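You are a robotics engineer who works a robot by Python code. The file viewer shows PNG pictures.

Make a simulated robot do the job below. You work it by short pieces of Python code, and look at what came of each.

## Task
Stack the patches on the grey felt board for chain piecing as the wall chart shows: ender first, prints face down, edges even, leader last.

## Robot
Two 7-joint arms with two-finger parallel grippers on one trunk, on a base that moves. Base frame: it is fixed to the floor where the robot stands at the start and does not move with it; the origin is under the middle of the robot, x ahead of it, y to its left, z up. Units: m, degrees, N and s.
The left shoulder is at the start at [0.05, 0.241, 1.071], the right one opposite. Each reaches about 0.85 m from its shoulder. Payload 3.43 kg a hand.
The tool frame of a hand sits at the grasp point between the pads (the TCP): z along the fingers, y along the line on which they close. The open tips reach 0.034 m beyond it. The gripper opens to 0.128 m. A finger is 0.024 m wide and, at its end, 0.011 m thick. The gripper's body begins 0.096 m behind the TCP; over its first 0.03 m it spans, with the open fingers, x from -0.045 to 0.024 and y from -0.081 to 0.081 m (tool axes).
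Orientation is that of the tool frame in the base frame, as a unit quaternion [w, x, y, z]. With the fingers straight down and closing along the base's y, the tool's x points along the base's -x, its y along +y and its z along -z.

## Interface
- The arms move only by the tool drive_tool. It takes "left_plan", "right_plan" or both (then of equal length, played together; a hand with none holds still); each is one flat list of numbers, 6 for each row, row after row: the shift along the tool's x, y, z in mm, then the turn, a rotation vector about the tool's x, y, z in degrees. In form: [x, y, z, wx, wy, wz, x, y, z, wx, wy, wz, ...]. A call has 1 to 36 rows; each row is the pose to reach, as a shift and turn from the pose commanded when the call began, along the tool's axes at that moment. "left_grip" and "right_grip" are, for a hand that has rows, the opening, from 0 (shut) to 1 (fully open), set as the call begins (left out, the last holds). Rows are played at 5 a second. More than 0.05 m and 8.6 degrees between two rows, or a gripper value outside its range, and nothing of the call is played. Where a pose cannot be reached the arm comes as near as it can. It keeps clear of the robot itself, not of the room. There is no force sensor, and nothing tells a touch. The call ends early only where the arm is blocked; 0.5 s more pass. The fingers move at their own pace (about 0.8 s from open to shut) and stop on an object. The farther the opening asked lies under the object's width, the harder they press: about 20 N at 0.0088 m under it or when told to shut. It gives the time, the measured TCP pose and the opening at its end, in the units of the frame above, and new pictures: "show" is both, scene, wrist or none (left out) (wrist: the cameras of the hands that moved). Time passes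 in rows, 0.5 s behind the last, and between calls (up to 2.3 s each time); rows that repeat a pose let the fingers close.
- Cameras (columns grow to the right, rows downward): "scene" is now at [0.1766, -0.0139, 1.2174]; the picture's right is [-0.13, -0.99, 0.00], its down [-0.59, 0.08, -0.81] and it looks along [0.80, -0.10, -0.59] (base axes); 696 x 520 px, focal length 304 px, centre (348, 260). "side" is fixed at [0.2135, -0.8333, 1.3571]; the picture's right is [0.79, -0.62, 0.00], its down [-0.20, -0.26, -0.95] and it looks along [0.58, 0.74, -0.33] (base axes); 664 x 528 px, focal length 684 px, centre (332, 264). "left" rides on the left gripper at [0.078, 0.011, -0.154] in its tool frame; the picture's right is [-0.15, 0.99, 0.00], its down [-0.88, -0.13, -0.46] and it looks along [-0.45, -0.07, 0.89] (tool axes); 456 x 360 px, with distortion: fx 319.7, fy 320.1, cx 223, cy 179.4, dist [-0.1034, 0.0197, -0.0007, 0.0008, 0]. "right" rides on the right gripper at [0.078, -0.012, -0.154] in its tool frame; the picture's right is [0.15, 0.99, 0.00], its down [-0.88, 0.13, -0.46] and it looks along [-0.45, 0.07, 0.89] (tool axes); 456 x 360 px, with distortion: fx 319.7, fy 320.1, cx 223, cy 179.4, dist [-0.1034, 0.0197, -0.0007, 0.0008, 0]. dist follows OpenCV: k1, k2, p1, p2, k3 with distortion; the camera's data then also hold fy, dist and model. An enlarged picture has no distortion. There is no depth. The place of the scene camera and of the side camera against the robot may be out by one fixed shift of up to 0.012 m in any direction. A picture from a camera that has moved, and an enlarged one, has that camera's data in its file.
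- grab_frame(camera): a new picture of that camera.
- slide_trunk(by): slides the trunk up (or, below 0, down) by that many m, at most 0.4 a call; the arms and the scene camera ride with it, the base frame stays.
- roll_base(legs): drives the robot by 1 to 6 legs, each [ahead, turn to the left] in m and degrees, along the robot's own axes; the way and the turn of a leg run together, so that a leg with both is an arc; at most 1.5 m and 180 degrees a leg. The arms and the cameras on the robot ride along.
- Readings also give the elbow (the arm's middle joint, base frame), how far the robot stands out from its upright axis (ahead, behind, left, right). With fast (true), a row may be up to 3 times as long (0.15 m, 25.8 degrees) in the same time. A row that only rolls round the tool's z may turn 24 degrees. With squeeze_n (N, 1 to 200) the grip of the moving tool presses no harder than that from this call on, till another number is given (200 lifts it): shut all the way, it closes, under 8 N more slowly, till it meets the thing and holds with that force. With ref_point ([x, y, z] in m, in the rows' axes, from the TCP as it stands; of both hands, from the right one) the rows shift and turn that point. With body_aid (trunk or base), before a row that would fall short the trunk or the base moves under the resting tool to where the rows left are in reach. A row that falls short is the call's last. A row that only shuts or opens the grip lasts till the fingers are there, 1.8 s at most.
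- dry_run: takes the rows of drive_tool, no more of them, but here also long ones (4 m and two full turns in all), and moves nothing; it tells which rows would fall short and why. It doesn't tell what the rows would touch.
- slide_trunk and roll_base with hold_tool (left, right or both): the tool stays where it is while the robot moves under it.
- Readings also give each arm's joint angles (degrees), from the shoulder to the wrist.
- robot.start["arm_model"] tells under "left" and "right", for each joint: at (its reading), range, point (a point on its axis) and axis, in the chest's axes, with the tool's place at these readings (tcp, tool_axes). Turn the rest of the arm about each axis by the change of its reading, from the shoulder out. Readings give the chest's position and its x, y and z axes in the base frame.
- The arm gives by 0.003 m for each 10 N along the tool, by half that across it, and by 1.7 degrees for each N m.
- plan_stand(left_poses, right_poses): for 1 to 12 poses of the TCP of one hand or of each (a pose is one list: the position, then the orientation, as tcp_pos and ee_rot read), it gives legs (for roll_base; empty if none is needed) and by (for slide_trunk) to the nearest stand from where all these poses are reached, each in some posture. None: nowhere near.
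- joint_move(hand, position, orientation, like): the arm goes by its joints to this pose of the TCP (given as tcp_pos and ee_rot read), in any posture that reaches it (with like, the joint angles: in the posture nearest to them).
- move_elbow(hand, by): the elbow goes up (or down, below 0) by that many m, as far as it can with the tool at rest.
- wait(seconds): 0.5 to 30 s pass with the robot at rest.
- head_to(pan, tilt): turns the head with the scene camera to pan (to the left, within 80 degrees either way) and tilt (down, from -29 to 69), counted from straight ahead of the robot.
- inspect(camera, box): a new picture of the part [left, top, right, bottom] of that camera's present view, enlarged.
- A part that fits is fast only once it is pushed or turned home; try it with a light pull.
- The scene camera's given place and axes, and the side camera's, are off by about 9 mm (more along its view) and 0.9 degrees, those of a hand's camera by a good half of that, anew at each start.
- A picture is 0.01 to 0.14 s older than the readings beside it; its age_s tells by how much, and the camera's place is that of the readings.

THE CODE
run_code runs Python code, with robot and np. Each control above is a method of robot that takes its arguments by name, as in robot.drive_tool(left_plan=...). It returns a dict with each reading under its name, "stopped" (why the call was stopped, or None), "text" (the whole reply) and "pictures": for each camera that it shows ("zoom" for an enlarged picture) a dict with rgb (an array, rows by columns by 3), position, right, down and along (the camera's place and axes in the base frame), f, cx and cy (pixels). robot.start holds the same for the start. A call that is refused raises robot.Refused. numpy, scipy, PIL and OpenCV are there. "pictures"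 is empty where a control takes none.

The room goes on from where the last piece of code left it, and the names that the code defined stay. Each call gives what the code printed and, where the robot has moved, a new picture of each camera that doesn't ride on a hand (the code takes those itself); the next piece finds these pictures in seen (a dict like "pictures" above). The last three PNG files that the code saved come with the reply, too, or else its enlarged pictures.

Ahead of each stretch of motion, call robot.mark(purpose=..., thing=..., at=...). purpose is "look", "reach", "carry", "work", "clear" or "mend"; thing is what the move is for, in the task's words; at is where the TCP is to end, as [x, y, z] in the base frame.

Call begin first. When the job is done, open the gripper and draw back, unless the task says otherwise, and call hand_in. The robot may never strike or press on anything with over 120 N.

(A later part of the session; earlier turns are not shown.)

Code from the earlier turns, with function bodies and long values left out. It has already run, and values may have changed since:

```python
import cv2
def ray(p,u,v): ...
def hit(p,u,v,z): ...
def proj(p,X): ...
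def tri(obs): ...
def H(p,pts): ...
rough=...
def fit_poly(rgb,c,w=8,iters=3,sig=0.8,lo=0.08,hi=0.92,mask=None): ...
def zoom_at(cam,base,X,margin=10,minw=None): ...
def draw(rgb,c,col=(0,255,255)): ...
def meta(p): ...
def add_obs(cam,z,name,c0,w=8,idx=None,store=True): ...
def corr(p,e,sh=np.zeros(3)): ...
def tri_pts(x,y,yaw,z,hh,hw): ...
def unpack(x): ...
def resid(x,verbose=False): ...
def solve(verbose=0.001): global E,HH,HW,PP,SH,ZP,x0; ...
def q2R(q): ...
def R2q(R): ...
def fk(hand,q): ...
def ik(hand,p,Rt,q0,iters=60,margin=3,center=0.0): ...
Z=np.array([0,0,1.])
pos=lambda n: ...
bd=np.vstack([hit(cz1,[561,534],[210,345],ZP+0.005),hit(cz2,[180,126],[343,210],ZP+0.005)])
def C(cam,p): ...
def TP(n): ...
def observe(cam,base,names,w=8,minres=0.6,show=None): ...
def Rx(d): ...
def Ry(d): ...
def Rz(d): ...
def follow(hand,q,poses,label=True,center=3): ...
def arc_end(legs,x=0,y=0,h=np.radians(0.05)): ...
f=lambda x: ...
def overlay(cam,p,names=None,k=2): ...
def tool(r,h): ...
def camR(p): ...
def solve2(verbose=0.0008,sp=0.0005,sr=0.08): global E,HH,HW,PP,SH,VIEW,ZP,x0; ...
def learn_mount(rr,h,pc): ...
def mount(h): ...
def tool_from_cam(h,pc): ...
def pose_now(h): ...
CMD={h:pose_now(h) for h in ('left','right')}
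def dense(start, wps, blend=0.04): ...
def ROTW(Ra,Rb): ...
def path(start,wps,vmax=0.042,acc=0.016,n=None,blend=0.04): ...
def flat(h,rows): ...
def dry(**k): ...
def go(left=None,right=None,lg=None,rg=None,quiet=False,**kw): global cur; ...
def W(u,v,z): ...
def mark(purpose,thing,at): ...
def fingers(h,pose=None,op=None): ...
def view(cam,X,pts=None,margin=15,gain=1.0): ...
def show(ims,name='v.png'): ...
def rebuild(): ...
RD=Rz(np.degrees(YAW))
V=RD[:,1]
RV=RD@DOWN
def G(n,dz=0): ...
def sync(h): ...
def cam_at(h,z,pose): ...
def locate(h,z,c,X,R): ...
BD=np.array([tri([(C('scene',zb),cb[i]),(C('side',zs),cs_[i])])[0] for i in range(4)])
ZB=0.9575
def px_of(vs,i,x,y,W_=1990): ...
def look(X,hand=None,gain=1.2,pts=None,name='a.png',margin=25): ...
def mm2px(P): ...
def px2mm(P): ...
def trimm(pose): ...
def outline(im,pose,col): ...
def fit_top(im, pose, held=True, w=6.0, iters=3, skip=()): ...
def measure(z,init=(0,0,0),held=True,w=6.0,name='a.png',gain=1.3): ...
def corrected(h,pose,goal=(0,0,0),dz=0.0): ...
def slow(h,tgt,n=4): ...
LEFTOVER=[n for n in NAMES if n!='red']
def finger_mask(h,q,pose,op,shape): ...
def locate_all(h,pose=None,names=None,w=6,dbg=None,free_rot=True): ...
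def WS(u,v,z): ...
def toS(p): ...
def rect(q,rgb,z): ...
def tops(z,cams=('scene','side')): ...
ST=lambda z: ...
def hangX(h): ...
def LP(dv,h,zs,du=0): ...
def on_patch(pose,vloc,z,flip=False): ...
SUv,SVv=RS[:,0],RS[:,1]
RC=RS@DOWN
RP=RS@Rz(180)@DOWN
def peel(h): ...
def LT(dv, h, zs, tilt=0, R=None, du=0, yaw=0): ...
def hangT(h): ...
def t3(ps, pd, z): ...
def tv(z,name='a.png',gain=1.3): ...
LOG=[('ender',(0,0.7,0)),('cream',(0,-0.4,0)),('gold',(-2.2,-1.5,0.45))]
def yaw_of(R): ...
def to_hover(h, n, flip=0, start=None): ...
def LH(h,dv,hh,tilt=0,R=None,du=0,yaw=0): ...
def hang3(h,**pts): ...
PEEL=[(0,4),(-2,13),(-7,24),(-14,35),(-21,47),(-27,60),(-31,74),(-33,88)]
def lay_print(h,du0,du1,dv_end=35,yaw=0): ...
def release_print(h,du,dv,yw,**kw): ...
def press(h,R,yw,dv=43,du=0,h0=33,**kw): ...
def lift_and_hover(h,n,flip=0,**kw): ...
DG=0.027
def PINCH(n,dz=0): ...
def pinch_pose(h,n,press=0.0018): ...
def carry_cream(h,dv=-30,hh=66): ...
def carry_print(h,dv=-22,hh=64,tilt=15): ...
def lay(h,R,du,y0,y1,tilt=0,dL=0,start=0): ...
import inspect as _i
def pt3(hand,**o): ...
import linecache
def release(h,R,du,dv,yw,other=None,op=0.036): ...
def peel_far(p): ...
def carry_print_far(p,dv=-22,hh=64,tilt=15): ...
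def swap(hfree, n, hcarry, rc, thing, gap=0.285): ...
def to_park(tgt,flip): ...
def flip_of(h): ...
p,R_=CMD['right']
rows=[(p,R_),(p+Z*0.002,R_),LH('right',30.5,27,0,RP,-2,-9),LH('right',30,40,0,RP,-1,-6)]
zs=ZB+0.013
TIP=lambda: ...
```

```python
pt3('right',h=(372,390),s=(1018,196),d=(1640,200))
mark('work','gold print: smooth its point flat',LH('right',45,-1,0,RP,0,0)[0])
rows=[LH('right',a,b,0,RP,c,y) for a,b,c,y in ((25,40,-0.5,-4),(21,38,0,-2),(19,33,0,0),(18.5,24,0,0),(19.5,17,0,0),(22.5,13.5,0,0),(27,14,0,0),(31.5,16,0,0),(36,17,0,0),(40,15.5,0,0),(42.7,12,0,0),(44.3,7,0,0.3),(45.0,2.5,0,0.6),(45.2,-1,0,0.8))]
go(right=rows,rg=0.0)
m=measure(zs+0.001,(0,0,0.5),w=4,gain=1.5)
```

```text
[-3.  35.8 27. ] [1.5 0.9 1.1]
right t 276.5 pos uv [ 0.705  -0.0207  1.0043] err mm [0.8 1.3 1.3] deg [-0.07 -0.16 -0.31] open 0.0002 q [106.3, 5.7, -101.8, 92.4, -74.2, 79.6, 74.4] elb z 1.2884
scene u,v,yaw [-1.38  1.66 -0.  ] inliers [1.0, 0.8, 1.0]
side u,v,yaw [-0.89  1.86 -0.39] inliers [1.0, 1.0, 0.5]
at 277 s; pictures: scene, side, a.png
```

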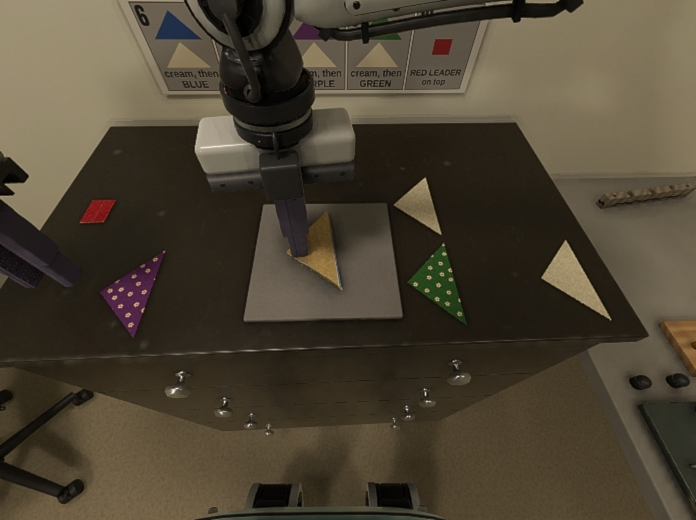

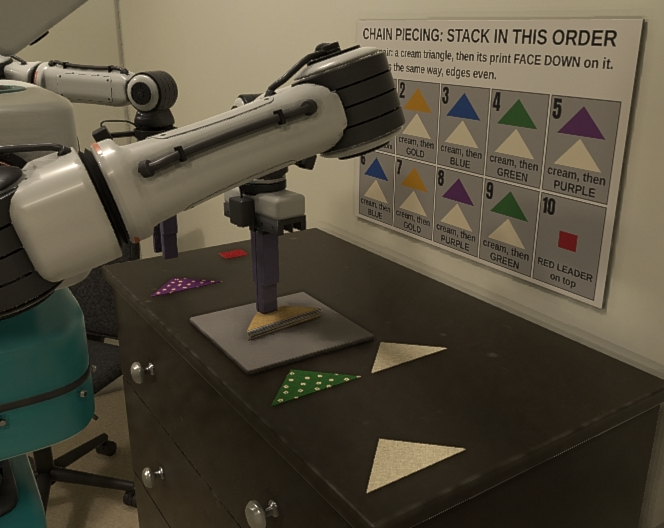

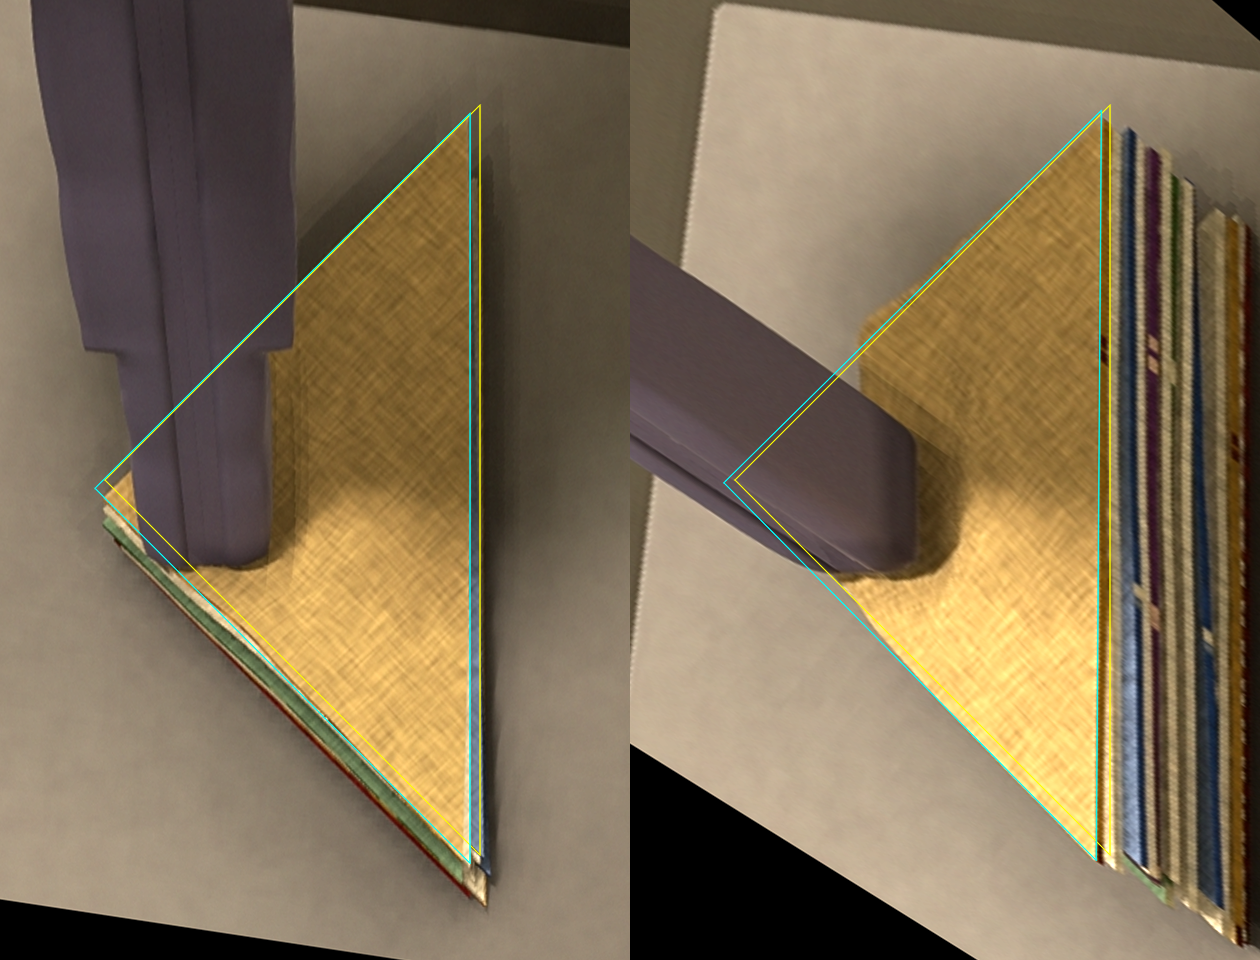

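```python
LOG.append(('gold',(-1,0.7,0)))
for n in ('cR0','greenR1','cR1','purpL'): print(n,(TP(n)@RD).round(4).tolist())
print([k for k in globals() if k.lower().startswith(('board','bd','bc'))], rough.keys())
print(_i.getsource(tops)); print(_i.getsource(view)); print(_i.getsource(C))
```

```text
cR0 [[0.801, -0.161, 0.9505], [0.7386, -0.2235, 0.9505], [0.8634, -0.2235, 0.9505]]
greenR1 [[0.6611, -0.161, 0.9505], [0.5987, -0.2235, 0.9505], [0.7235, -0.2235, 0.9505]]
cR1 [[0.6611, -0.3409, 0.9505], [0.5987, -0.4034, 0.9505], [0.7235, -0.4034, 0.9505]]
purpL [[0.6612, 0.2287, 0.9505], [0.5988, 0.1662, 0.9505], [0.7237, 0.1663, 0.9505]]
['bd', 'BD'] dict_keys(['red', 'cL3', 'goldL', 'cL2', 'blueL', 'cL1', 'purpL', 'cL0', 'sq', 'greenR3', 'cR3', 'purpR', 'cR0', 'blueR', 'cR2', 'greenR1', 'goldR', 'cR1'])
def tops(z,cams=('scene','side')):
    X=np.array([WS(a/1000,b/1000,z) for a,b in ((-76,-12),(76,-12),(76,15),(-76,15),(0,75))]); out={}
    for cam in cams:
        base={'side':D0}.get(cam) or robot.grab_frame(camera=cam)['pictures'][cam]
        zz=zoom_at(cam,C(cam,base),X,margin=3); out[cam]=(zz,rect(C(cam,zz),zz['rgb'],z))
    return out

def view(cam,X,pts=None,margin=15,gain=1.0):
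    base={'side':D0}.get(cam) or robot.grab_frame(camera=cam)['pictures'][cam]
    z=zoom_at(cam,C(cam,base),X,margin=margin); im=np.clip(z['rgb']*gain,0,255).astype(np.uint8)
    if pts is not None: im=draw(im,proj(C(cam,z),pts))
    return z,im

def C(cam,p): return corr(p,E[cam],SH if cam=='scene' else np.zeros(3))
at 277 s; pictures: none, as the robot has not moved
```

```python
print(bd); print(BD)
def W(u,v,z): return RD@np.array([u,v,z])
X=np.array([W(0.83,-0.135,ZB),W(0.83,-0.18,ZB),W(0.63,-0.135,ZB),W(0.63,-0.18,ZB)])
zz,im=view('scene',X,None,margin=6,gain=1.5); cS=C('scene',zz)
zd,imd=view('side',X,None,margin=6,gain=1.5); cD=C('side',zd)
P=np.array([W(0.801,-0.161,0.9505),W(0.6611,-0.161,0.9505),W(0.801,-0.149,ZB),W(0.6611,-0.149,ZB),W(0.73,-0.149,ZB),W(0.801,-0.149,ZB-0.008),W(0.6611,-0.149,ZB-0.008)])
up=lambda im:cv2.resize(im,None,fx=1.45,fy=1.45,interpolation=cv2.INTER_CUBIC)
show([draw(up(im),(proj(cS,P)+0.5)*1.45-0.5),draw(up(imd),(proj(cD,P)+0.5)*1.45-0.5)],'a.png')
```

```text
[[ 0.80313701 -0.02887831  0.95801347]
 [ 0.61247889 -0.01069271  0.95801347]
 [ 0.59403248 -0.19604987  0.95801347]
 [ 0.78465102 -0.21598032  0.95801347]]
[[ 0.80140648 -0.02910906  0.95723173]
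 [ 0.61300082 -0.01019319  0.95742174]
 [ 0.59440132 -0.19758549  0.95704733]
 [ 0.78291073 -0.21655558  0.95698328]]
at 277 s; pictures: a.png
```

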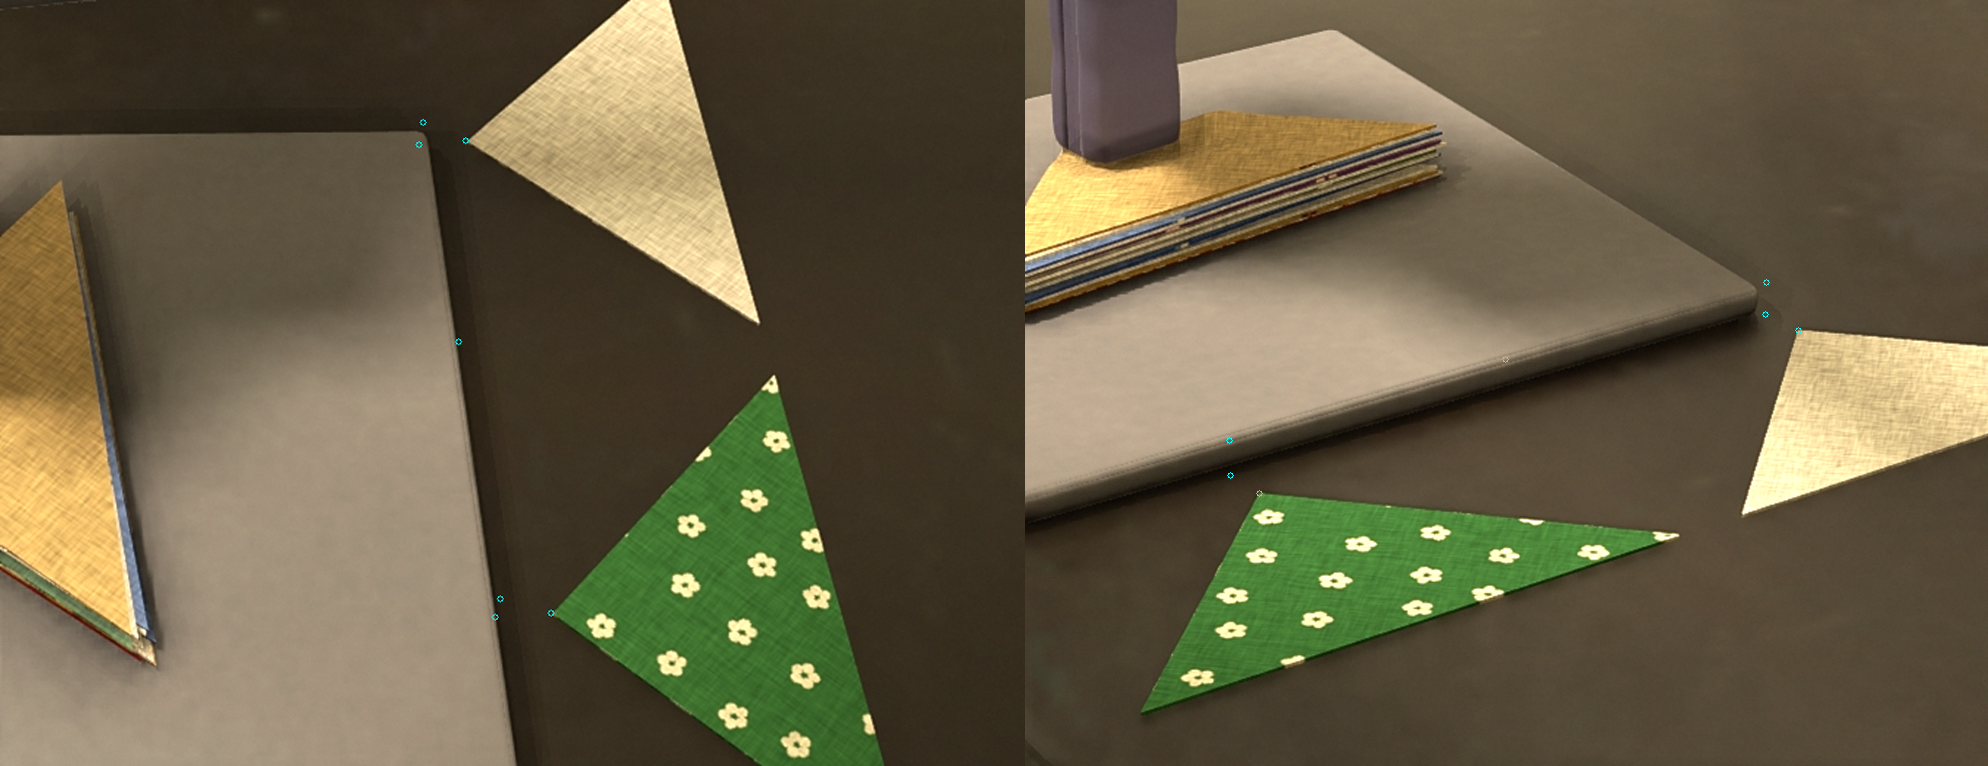

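```python
OP0=0.0258
def PINCH2(n,op,dz=0): return G(n,dz)+V*(0.03125-DG+op/2)
p,R=CMD['right']; first=[(p+Z*0.004-SVv*0.0006,R),(p+Z*0.016-SVv*0.0012,R)]
fl=flip_of('right'); tgt=PINCH2('cR0',OP0,0.014)
p1,R1=first[-1]; up=np.r_[p1[:2],zs+0.034+0.045]; q=tgt+Z*0.05
rf=path((p1,R1),[(up+(q-up)*0.12+Z*0.008,Rz(-fl*0.88)@RV,0.03),((up+q)/2+Z*0.012,Rz(-fl*0.5)@RV,0.03),(q+Z*0.005,Rz(-8)@RV,0.04),(tgt+Z*0.02,RV,0.02),(tgt,RV)],vmax=0.046,acc=0.02)
print(fl,len(rf)); d=dry(right=first+rf); assert 'every row' in d['text']
mark('reach','cream triangle of pair 8',PINCH2('cR0',OP0))
go(right=first,quiet=True)
go(right=rf,rg=OP0)
off=locate_all('right')
tv(zs,'b.png',gain=1.5)
X=np.array([W(0.78,-0.14,ZB),W(0.82,-0.14,ZB),W(0.78,-0.20,ZB),W(0.82,-0.20,ZB+0.02)])
vs=look(X,'right',margin=10,gain=1.4)
```

```text
172.76000000000002 24
every row is in reach
right t 282.6 pos uv [ 0.8026 -0.1759  0.9978] err mm [ 1.6 -0.8  0.2] deg [-0.02 -0.28  0.08] open 0.026 q [94.1, 26.3, -91.4, 86.2, -86.6, 90.5, -122.5] elb z 1.2296
right true-cmd mm [ 1.04 -0.74 -0.83] deg [ 0. -0. -0.] n 50 med px 0.07
at 283 s; pictures: scene, side, b.png, a.png
```

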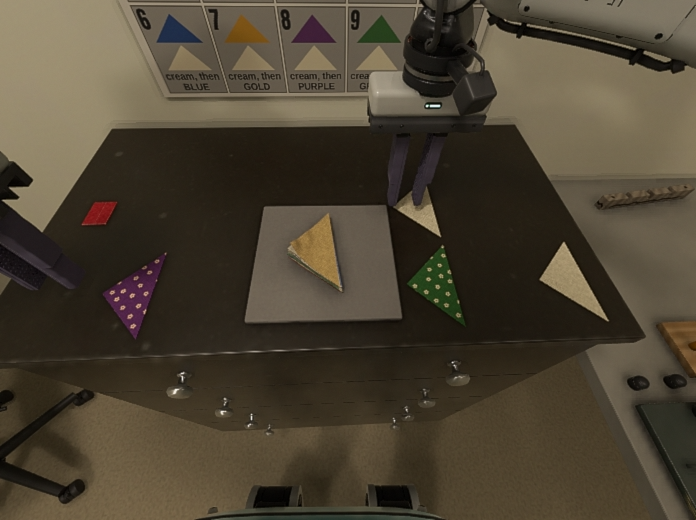

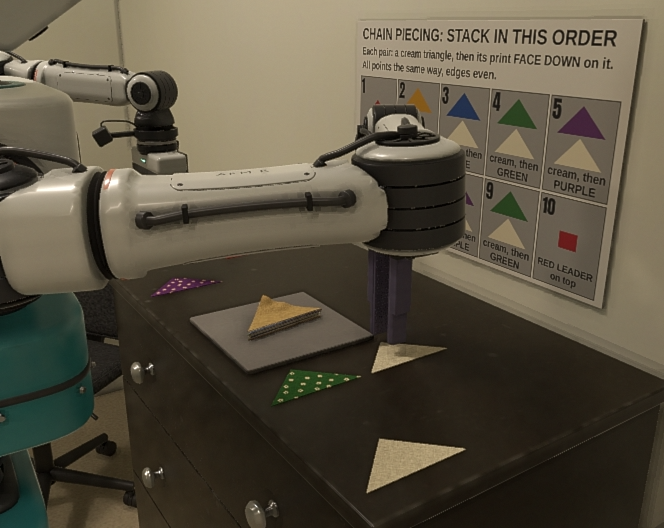

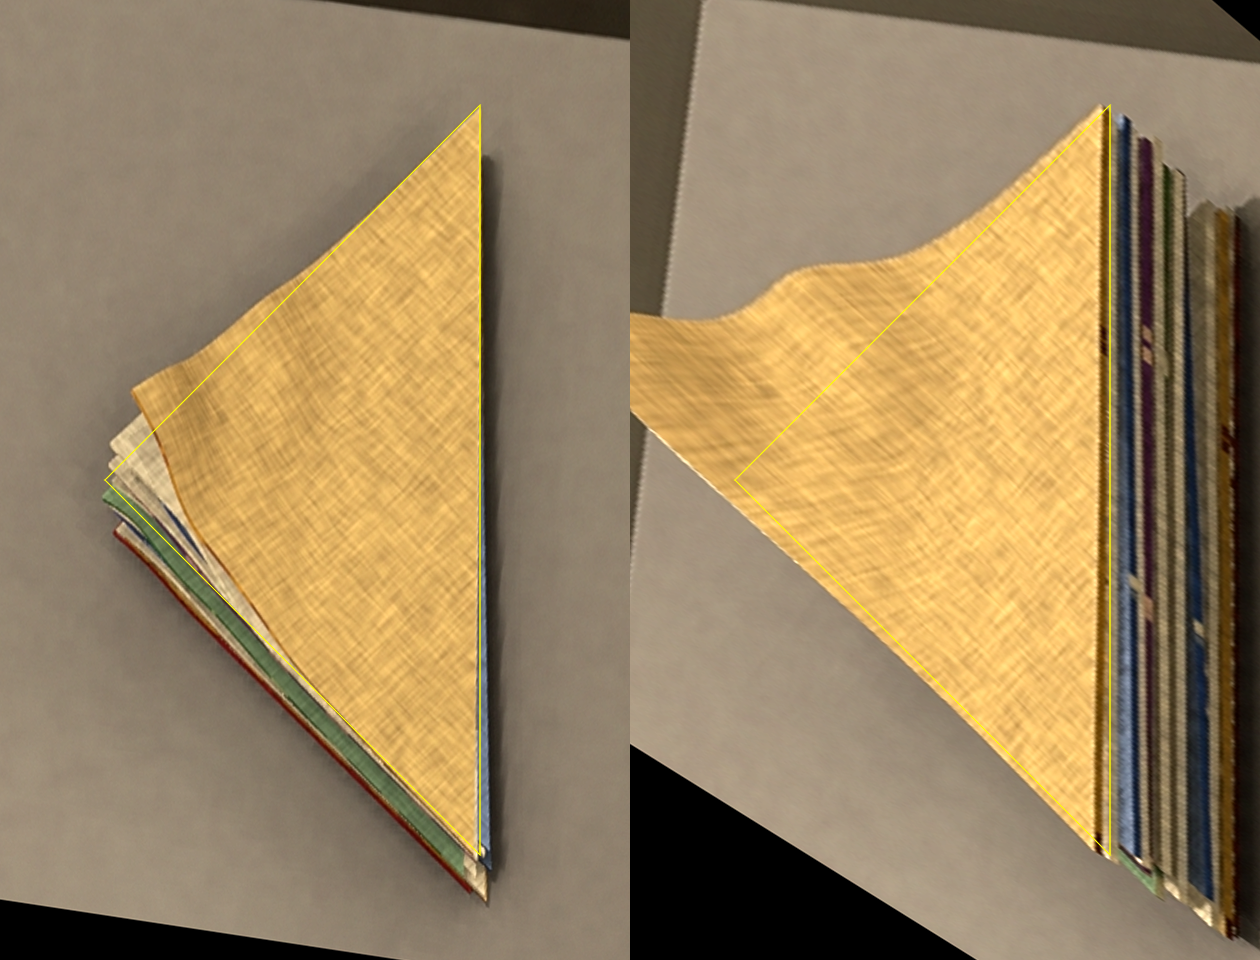

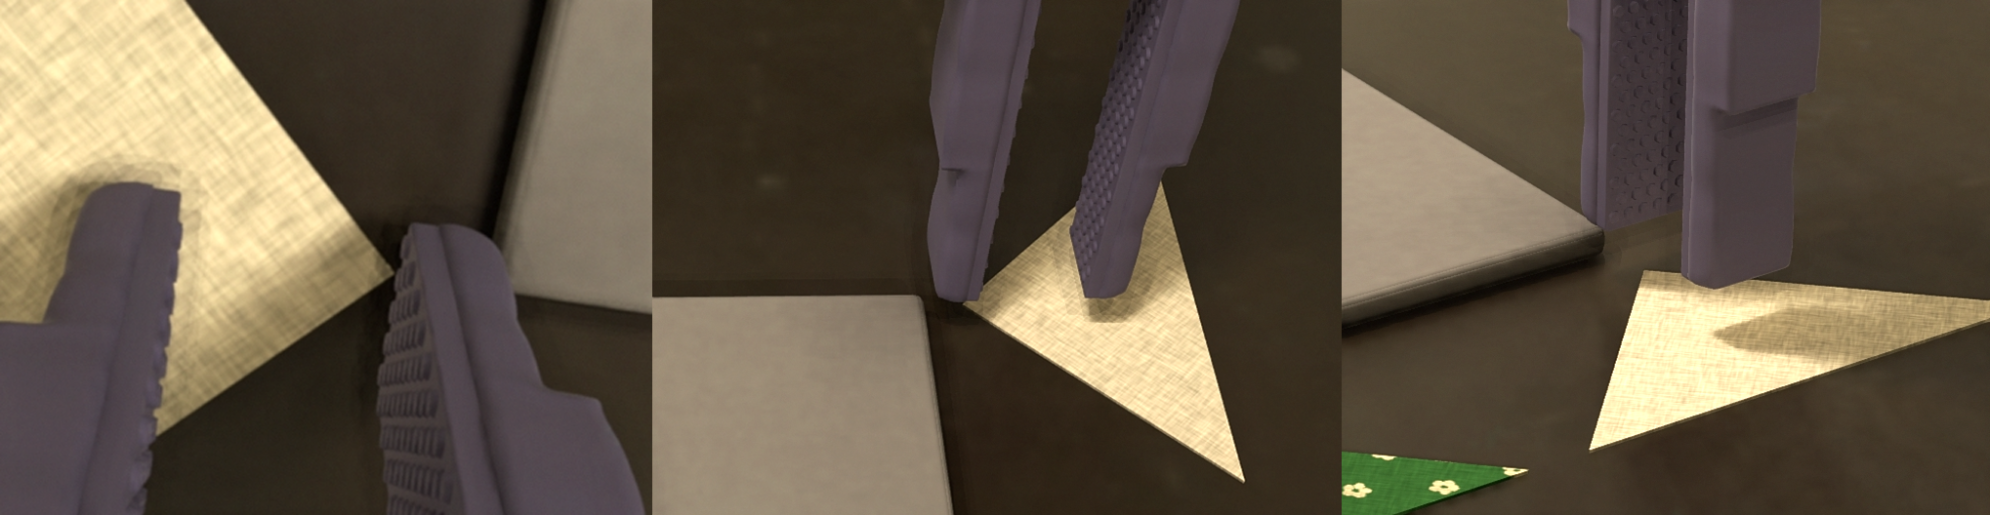

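```python
LOG[-1]=('gold',(0,0.3,-0.4))
pzR=PINCH2('cR0',OP0)-off-Z*0.0018-V*0.0003
go(right=path(CMD['right'],[(pzR,RV)],n=4))
vs=look(X,'right',margin=10,gain=1.4)
```

```text
right t 283.6 pos uv [ 0.8002 -0.174   0.9854] err mm [0.3 0.7 2.8] deg [ 0.01 -0.29 -0.03] open 0.026 q [92.9, 26.1, -92.0, 86.4, -87.6, 89.4, -122.1] elb z 1.2204
at 284 s; pictures: scene, side, a.png
```

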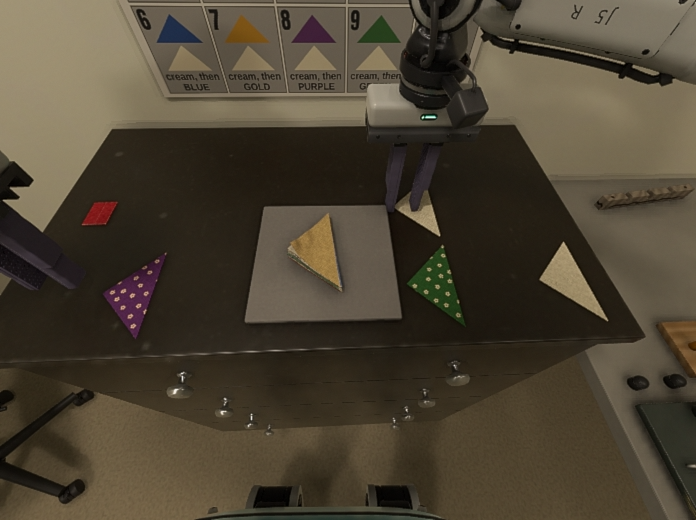

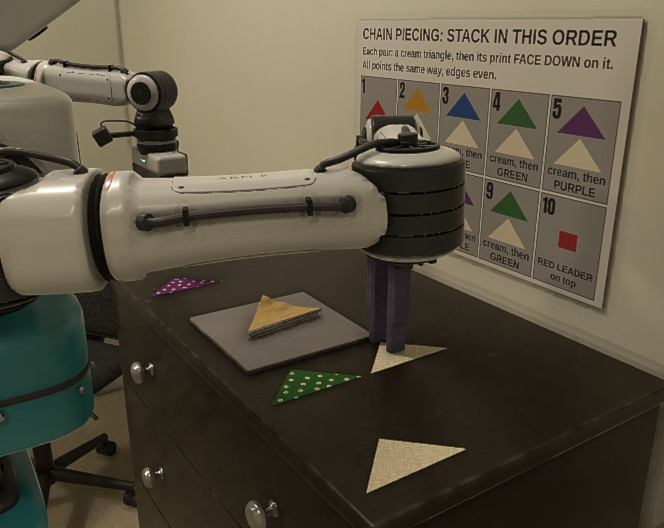

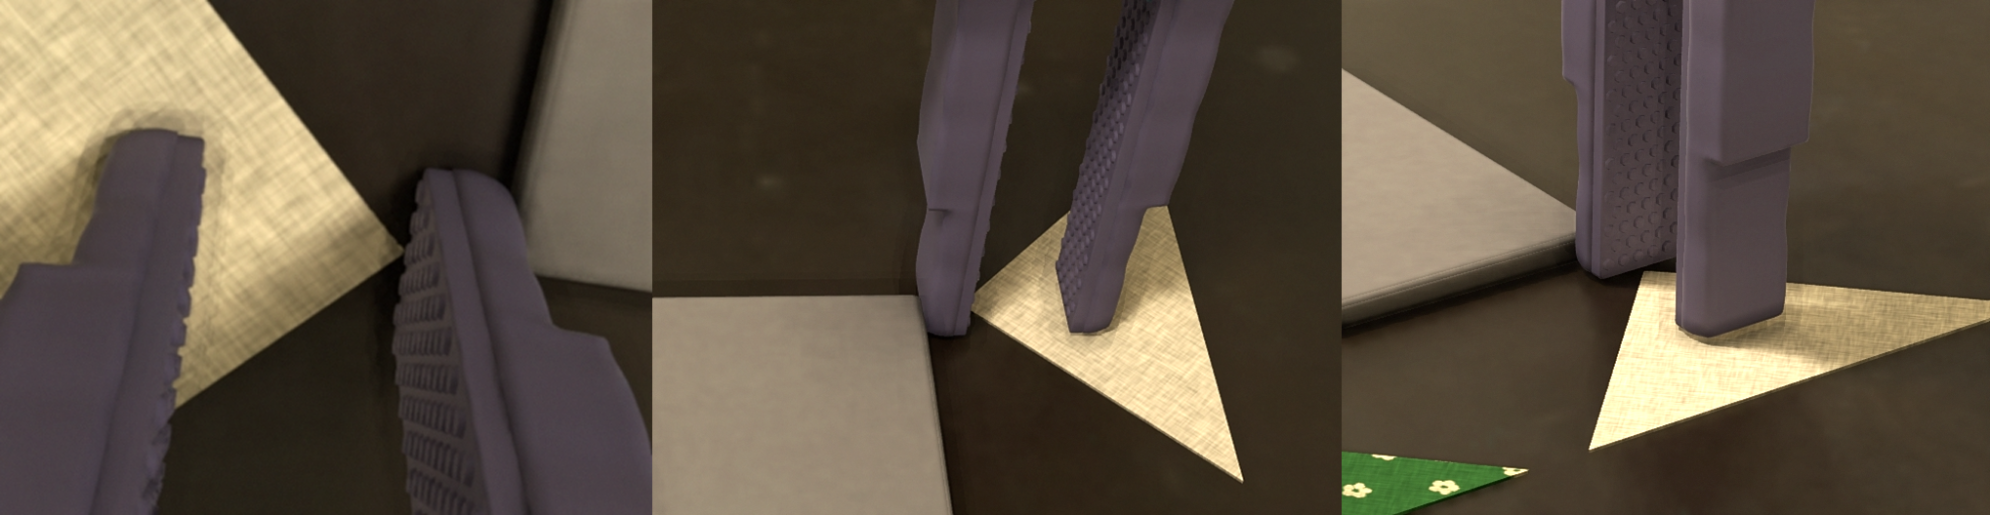

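```python
mark('reach','cream triangle of pair 8',pzR)
go(right=[(pzR,RV)],rg=0.0)
LEFTOVER.remove('cR0')
X=np.array([*TP('cR0')]); show([view(c_,X,None,gain=1.1,margin=20)[1] for c_ in ('right','scene','side')],'c.png')
rc=carry_cream('right'); print(len(rc),[((r[0]@RD)*1000).round().tolist() for r in rc]); d=dry(right=rc)
```

```text
right t 285.0 pos uv [ 0.801  -0.1735  0.985 ] err mm [1.1 1.1 2.5] deg [-0.21  0.02 -0.04] open 0.0018 q [92.9, 25.9, -91.9, 86.0, -87.4, 89.6, -122.3] elb z 1.2207
14 [[800.0, -175.0, 989.0], [800.0, -177.0, 998.0], [800.0, -182.0, 1009.0], [800.0, -189.0, 1020.0], [800.0, -196.0, 1032.0], [800.0, -202.0, 1045.0], [800.0, -206.0, 1059.0], [798.0, -205.0, 1067.0], [785.0, -189.0, 1076.0], [764.0, -164.0, 1080.0], [744.0, -139.0, 1084.0], [724.0, -113.0, 1087.0], [713.0, -99.0, 1077.0], [713.0, -97.0, 1070.0]]
every row is in reach
at 285 s; pictures: scene, side, c.png
```

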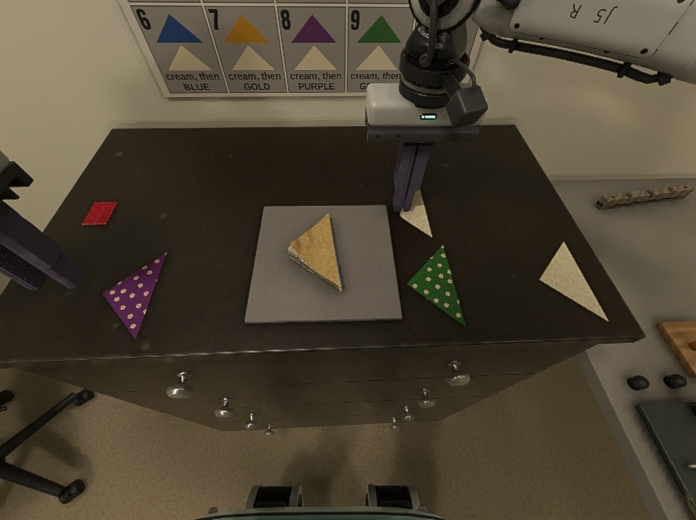

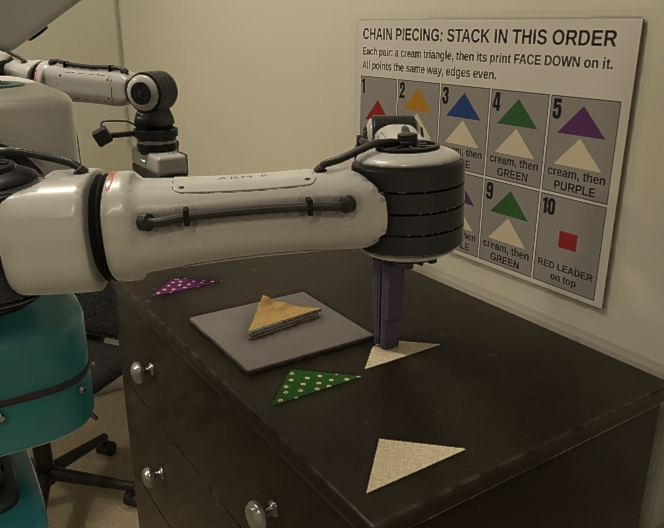

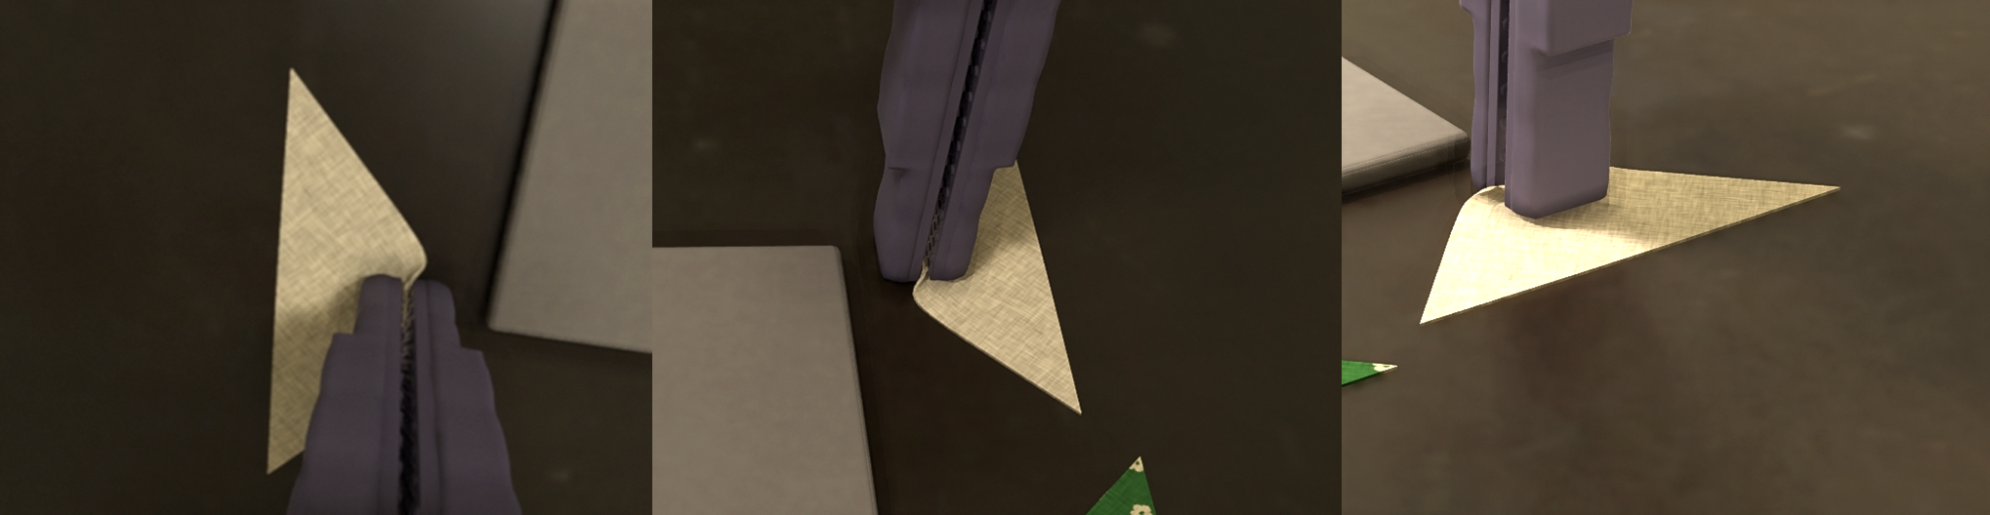

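```python
rl=path(CMD['left'],[(PINCH('purpL',0.022)+V*0.006,RV,0.02),(PINCH('purpL',0.010),RV)],n=6)
d=dry(right=rc,left=rl); assert 'every row' in d['text']
mark('carry','cream triangle of pair 8',rc[-1][0])
go(right=rc,left=rl)
pzL=pinch_pose('left','purpL')
vs=look(hangT('right'),'right',margin=10)
```

```text
every row is in reach
left t 288.2 pos uv [0.662  0.2164 0.9914] err mm [ 0.7 -0.9 -2.2] deg [0.08 0.01 0.21] open 0.0311 q [124.9, 65.1, -124.8, 128.3, 99.5, -79.6, 60.5] elb z 1.2817
right t 288.2 pos uv [ 0.7155 -0.0974  1.0713] err mm [ 2.9 -0.6  1.3] deg [ 0.09  0.29 -0.22] open 0.0019 q [102.6, 19.4, -86.8, 97.7, -76.8, 95.7, -109.2] elb z 1.2723
left true-cmd mm [ 1.09  0.6  -1.27] deg [ 0. -0.  0.] n 48 med px 0.10
at 288 s; pictures: scene, side, a.png
```

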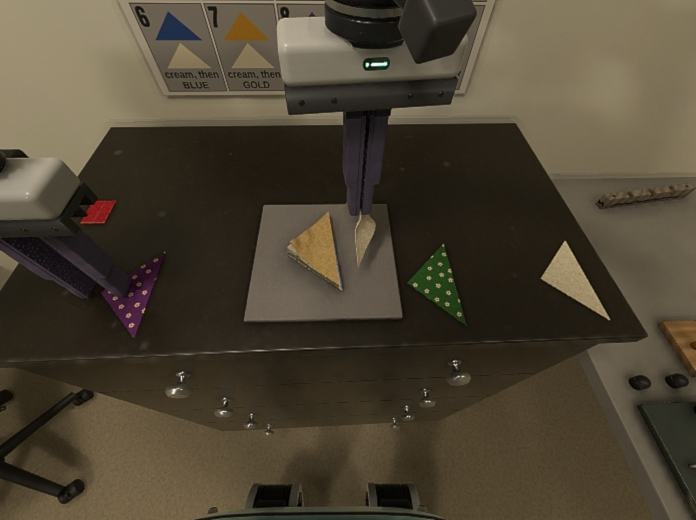

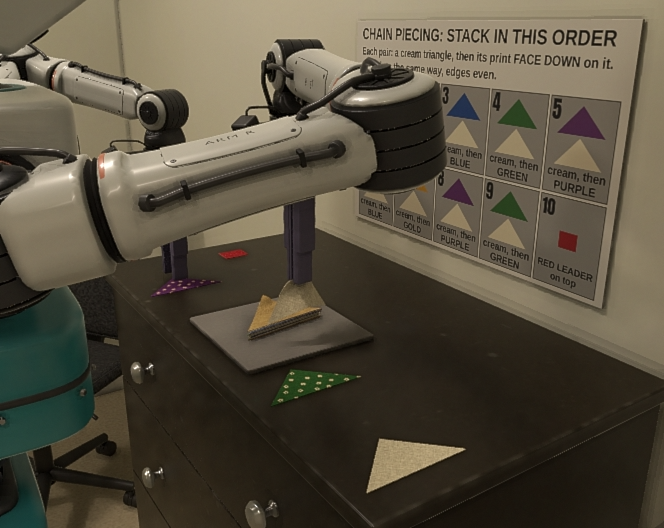

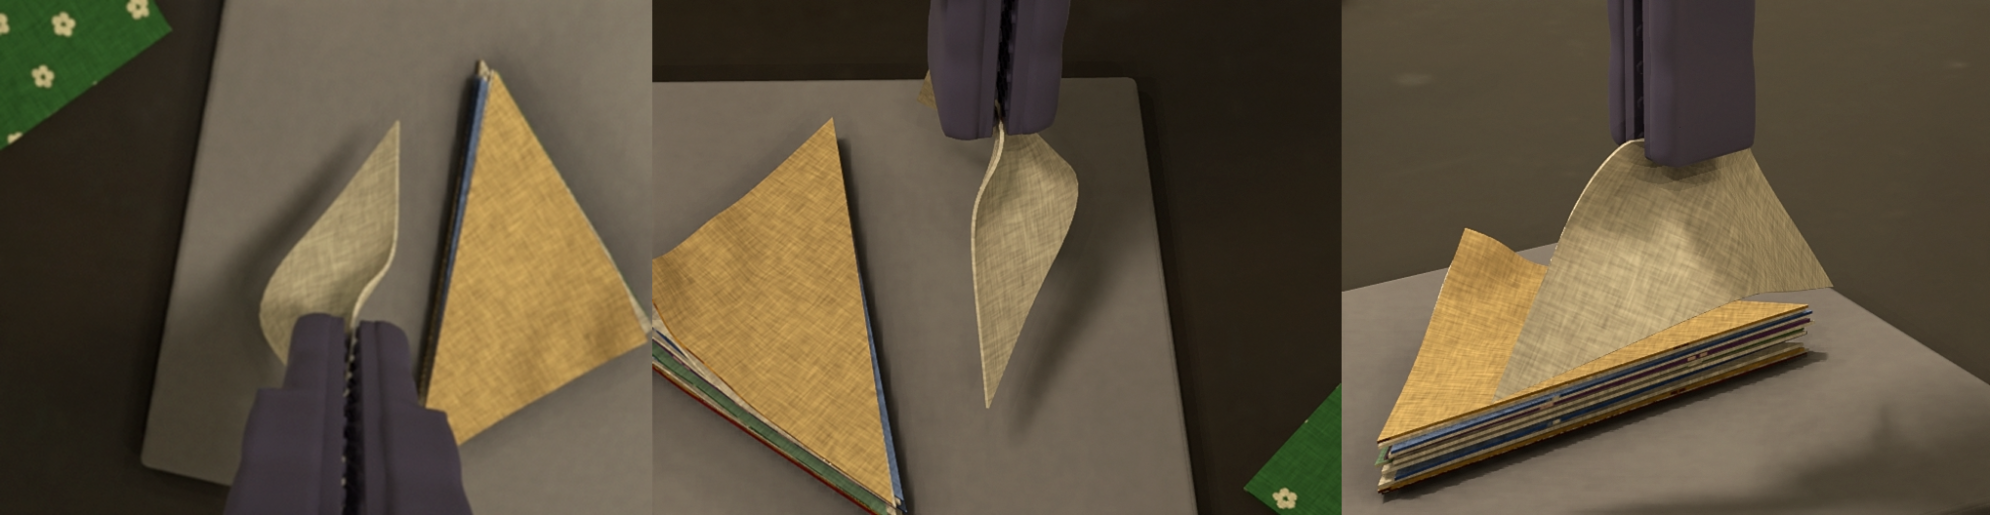

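```python
hang3('right',near={'s':(987,408),'d':(1494,402),'h':(398,121)},far={'d':(1832,287),'s':(918,97)},mid={'s':(1078,188),'h':(260,308)})
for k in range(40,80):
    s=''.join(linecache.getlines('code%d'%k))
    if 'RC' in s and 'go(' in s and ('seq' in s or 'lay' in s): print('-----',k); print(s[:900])
```

```text
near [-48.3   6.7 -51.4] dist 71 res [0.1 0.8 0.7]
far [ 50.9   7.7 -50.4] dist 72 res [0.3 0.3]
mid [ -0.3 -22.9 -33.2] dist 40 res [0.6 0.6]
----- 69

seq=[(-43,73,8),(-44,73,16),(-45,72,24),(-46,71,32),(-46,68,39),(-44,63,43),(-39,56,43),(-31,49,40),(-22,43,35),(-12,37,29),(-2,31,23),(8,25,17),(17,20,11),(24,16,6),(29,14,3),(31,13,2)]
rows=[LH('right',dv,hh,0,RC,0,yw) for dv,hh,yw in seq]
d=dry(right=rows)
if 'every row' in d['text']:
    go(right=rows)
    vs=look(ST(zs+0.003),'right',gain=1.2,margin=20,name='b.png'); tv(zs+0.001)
at 288 s; pictures: none, as the robot has not moved
```

```python
seq=((-27,59,4),(-22,51,8),(-16,44,11),(-8,39,12),(0,34,11),(7,29,9),(13,24,6),(18,19.5,4),(21,16.5,2),(22,15,0))
rows=[LH('right',dv,hh,t,RC,-0.8,0) for dv,hh,t in seq]
d=dry(right=rows); assert 'every row' in d['text']
mark('carry','cream triangle of pair 8',LH('right',31,14,0,RC)[0])
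go(right=rows)
tv(zs+0.001,gain=1.3)
```

```text
every row is in reach
right t 290.8 pos uv [ 0.7062 -0.0452  1.019 ] err mm [ 0.2 -0.1 -0. ] deg [ 0.05 -0.18 -0.34] open 0.0019 q [98.0, 11.2, -90.2, 95.6, -82.3, 90.5, -104.1] elb z 1.249
at 291 s; pictures: scene, side, a.png
```

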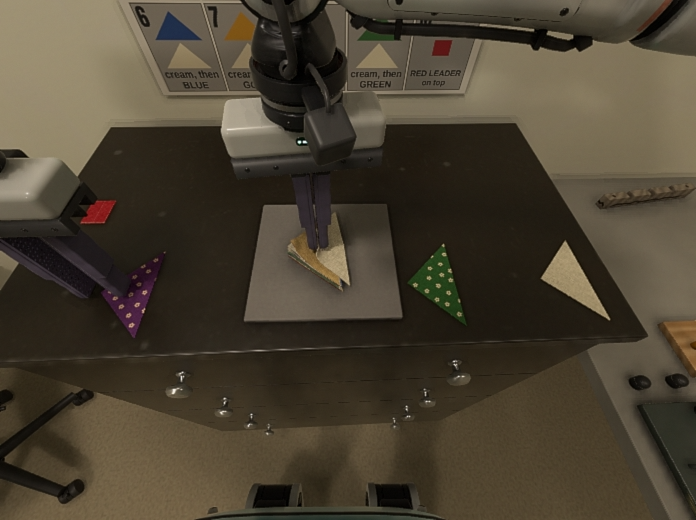

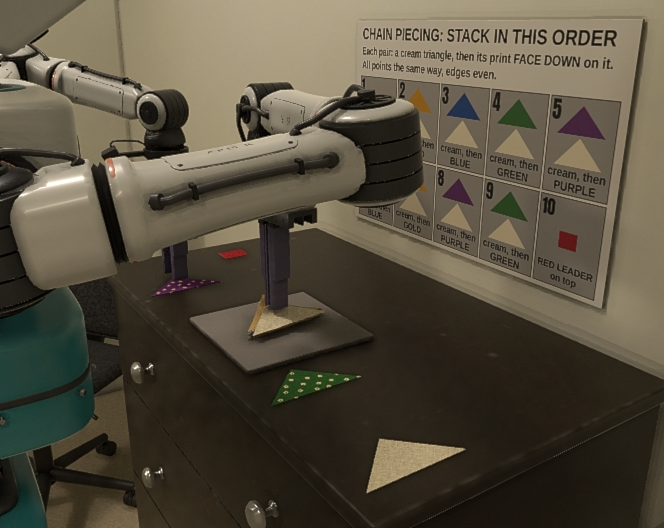

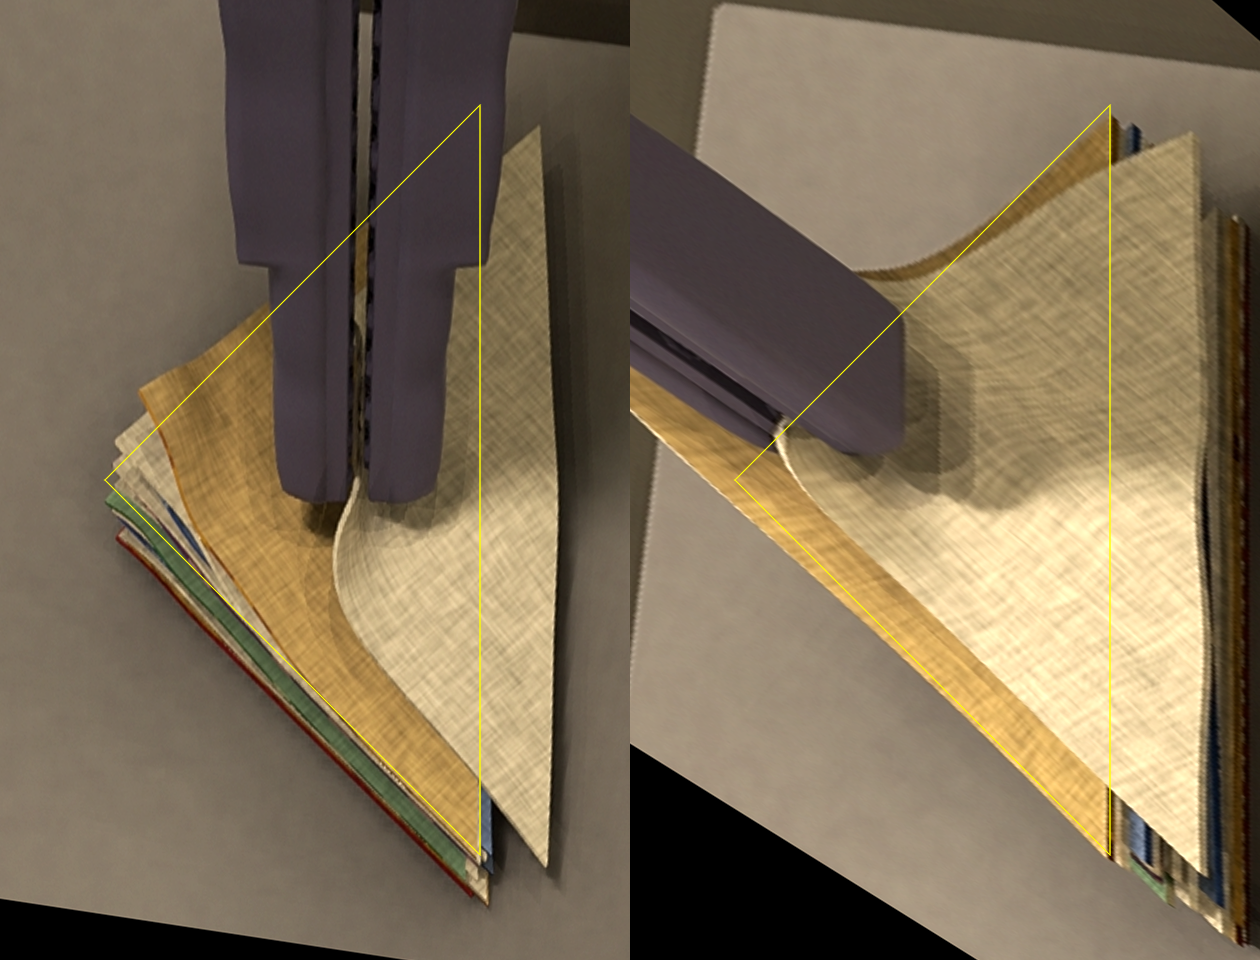

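```python
go(right=[LH('right',dv,hh,0,RC,du,0) for dv,hh,du in ((24.5,14.7,-0.6),(28,14.5,-0.4),(31,14.5,-0.2),(32.4,14.5,-0.2))])
tv(zs+0.001,gain=1.3)
```

```text
right t 291.7 pos uv [ 0.7068 -0.0343  1.0182] err mm [ 1.4  0.4 -0.3] deg [-0.07 -0.2  -0.29] open 0.0019 q [97.9, 9.2, -90.3, 94.0, -82.3, 90.5, -103.6] elb z 1.2498
at 292 s; pictures: scene, side, a.png
```

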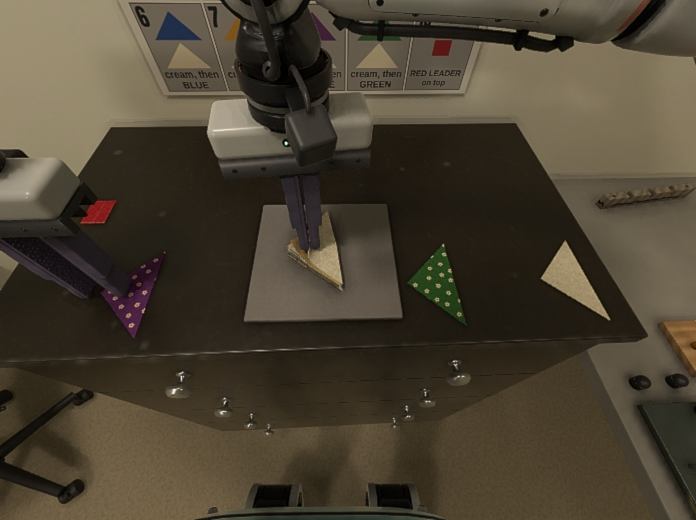

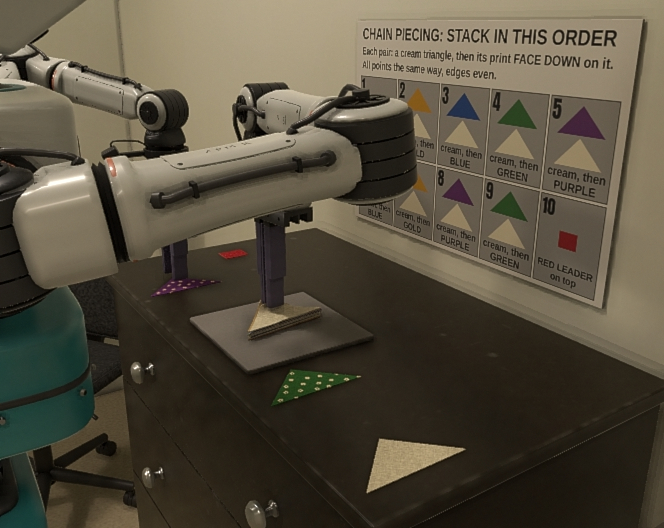

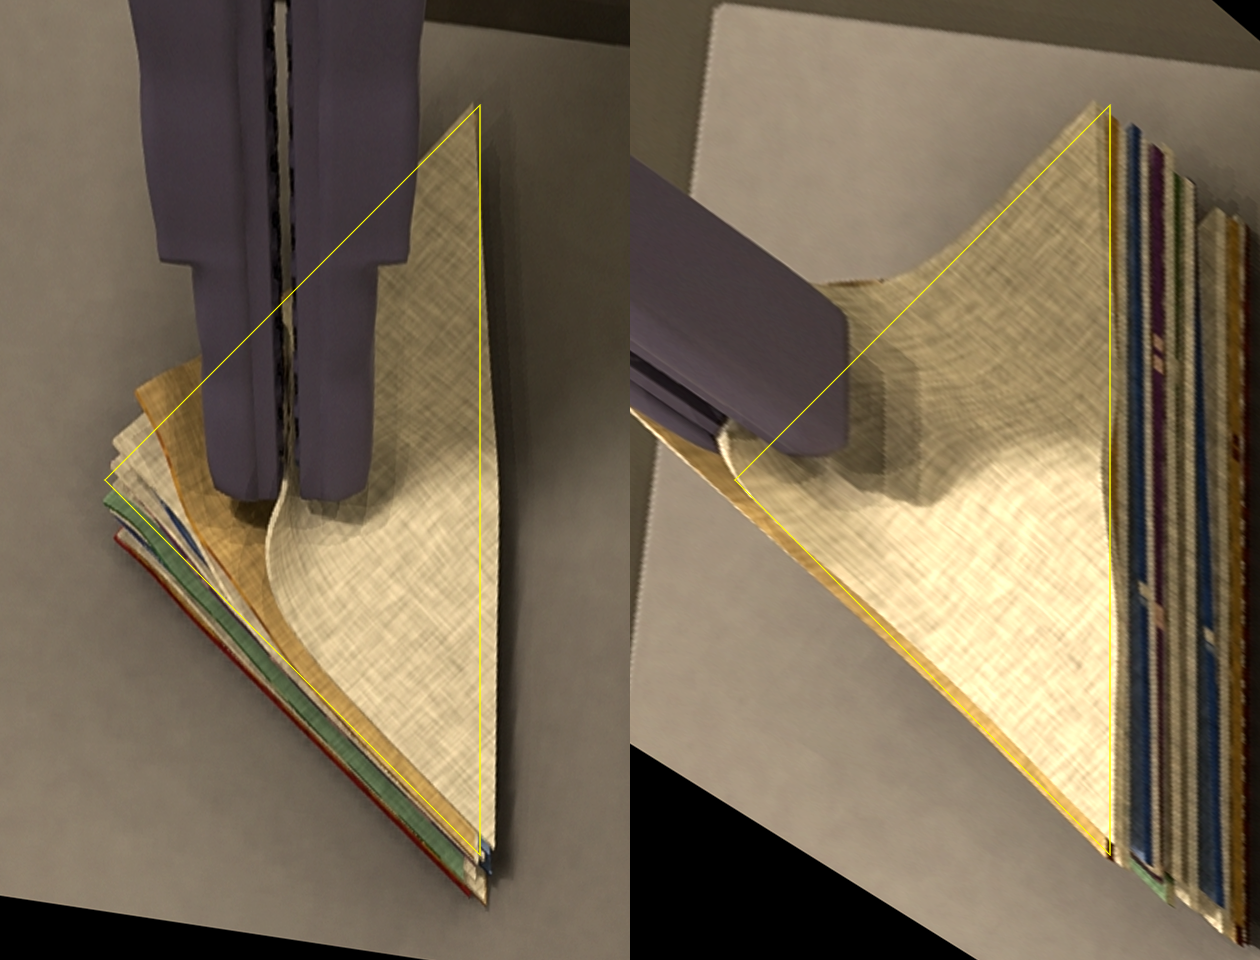

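```python
d=dry(left=path(CMD['left'],[(pzL,RV)],n=4)+[(pzL+V*dv/1000+Z*(hh+2)/1000,RV) for dv,hh in PEEL[:5]]); assert 'every row' in d['text']
mark('clear','cream triangle of pair 8',LH('right',37,41,0,RC)[0])
release('right',RC,-0.2,32.4,0,other=pzL,op=0.032)
zs=ZB+0.014
tv(zs,'b.png'); vs=look(ST(zs),'right')
```

```text
every row is in reach
left t 293.1 pos uv [0.6608 0.2152 0.9855] err mm [ 0.7 -1.4  2.5] deg [-0.11 -0.15  0.22] open 0.0307 q [121.3, 65.8, -122.5, 128.7, 97.6, -79.6, 61.1] elb z 1.2754
right t 293.1 pos uv [ 0.7058 -0.0295  1.045 ] err mm [ 0.9  0.3 -0. ] deg [-0.08 -0.22 -0.31] open 0.0322 q [100.1, 8.1, -88.2, 92.4, -80.0, 92.8, -103.8] elb z 1.2622
at 293 s; pictures: scene, side, b.png, a.png
```

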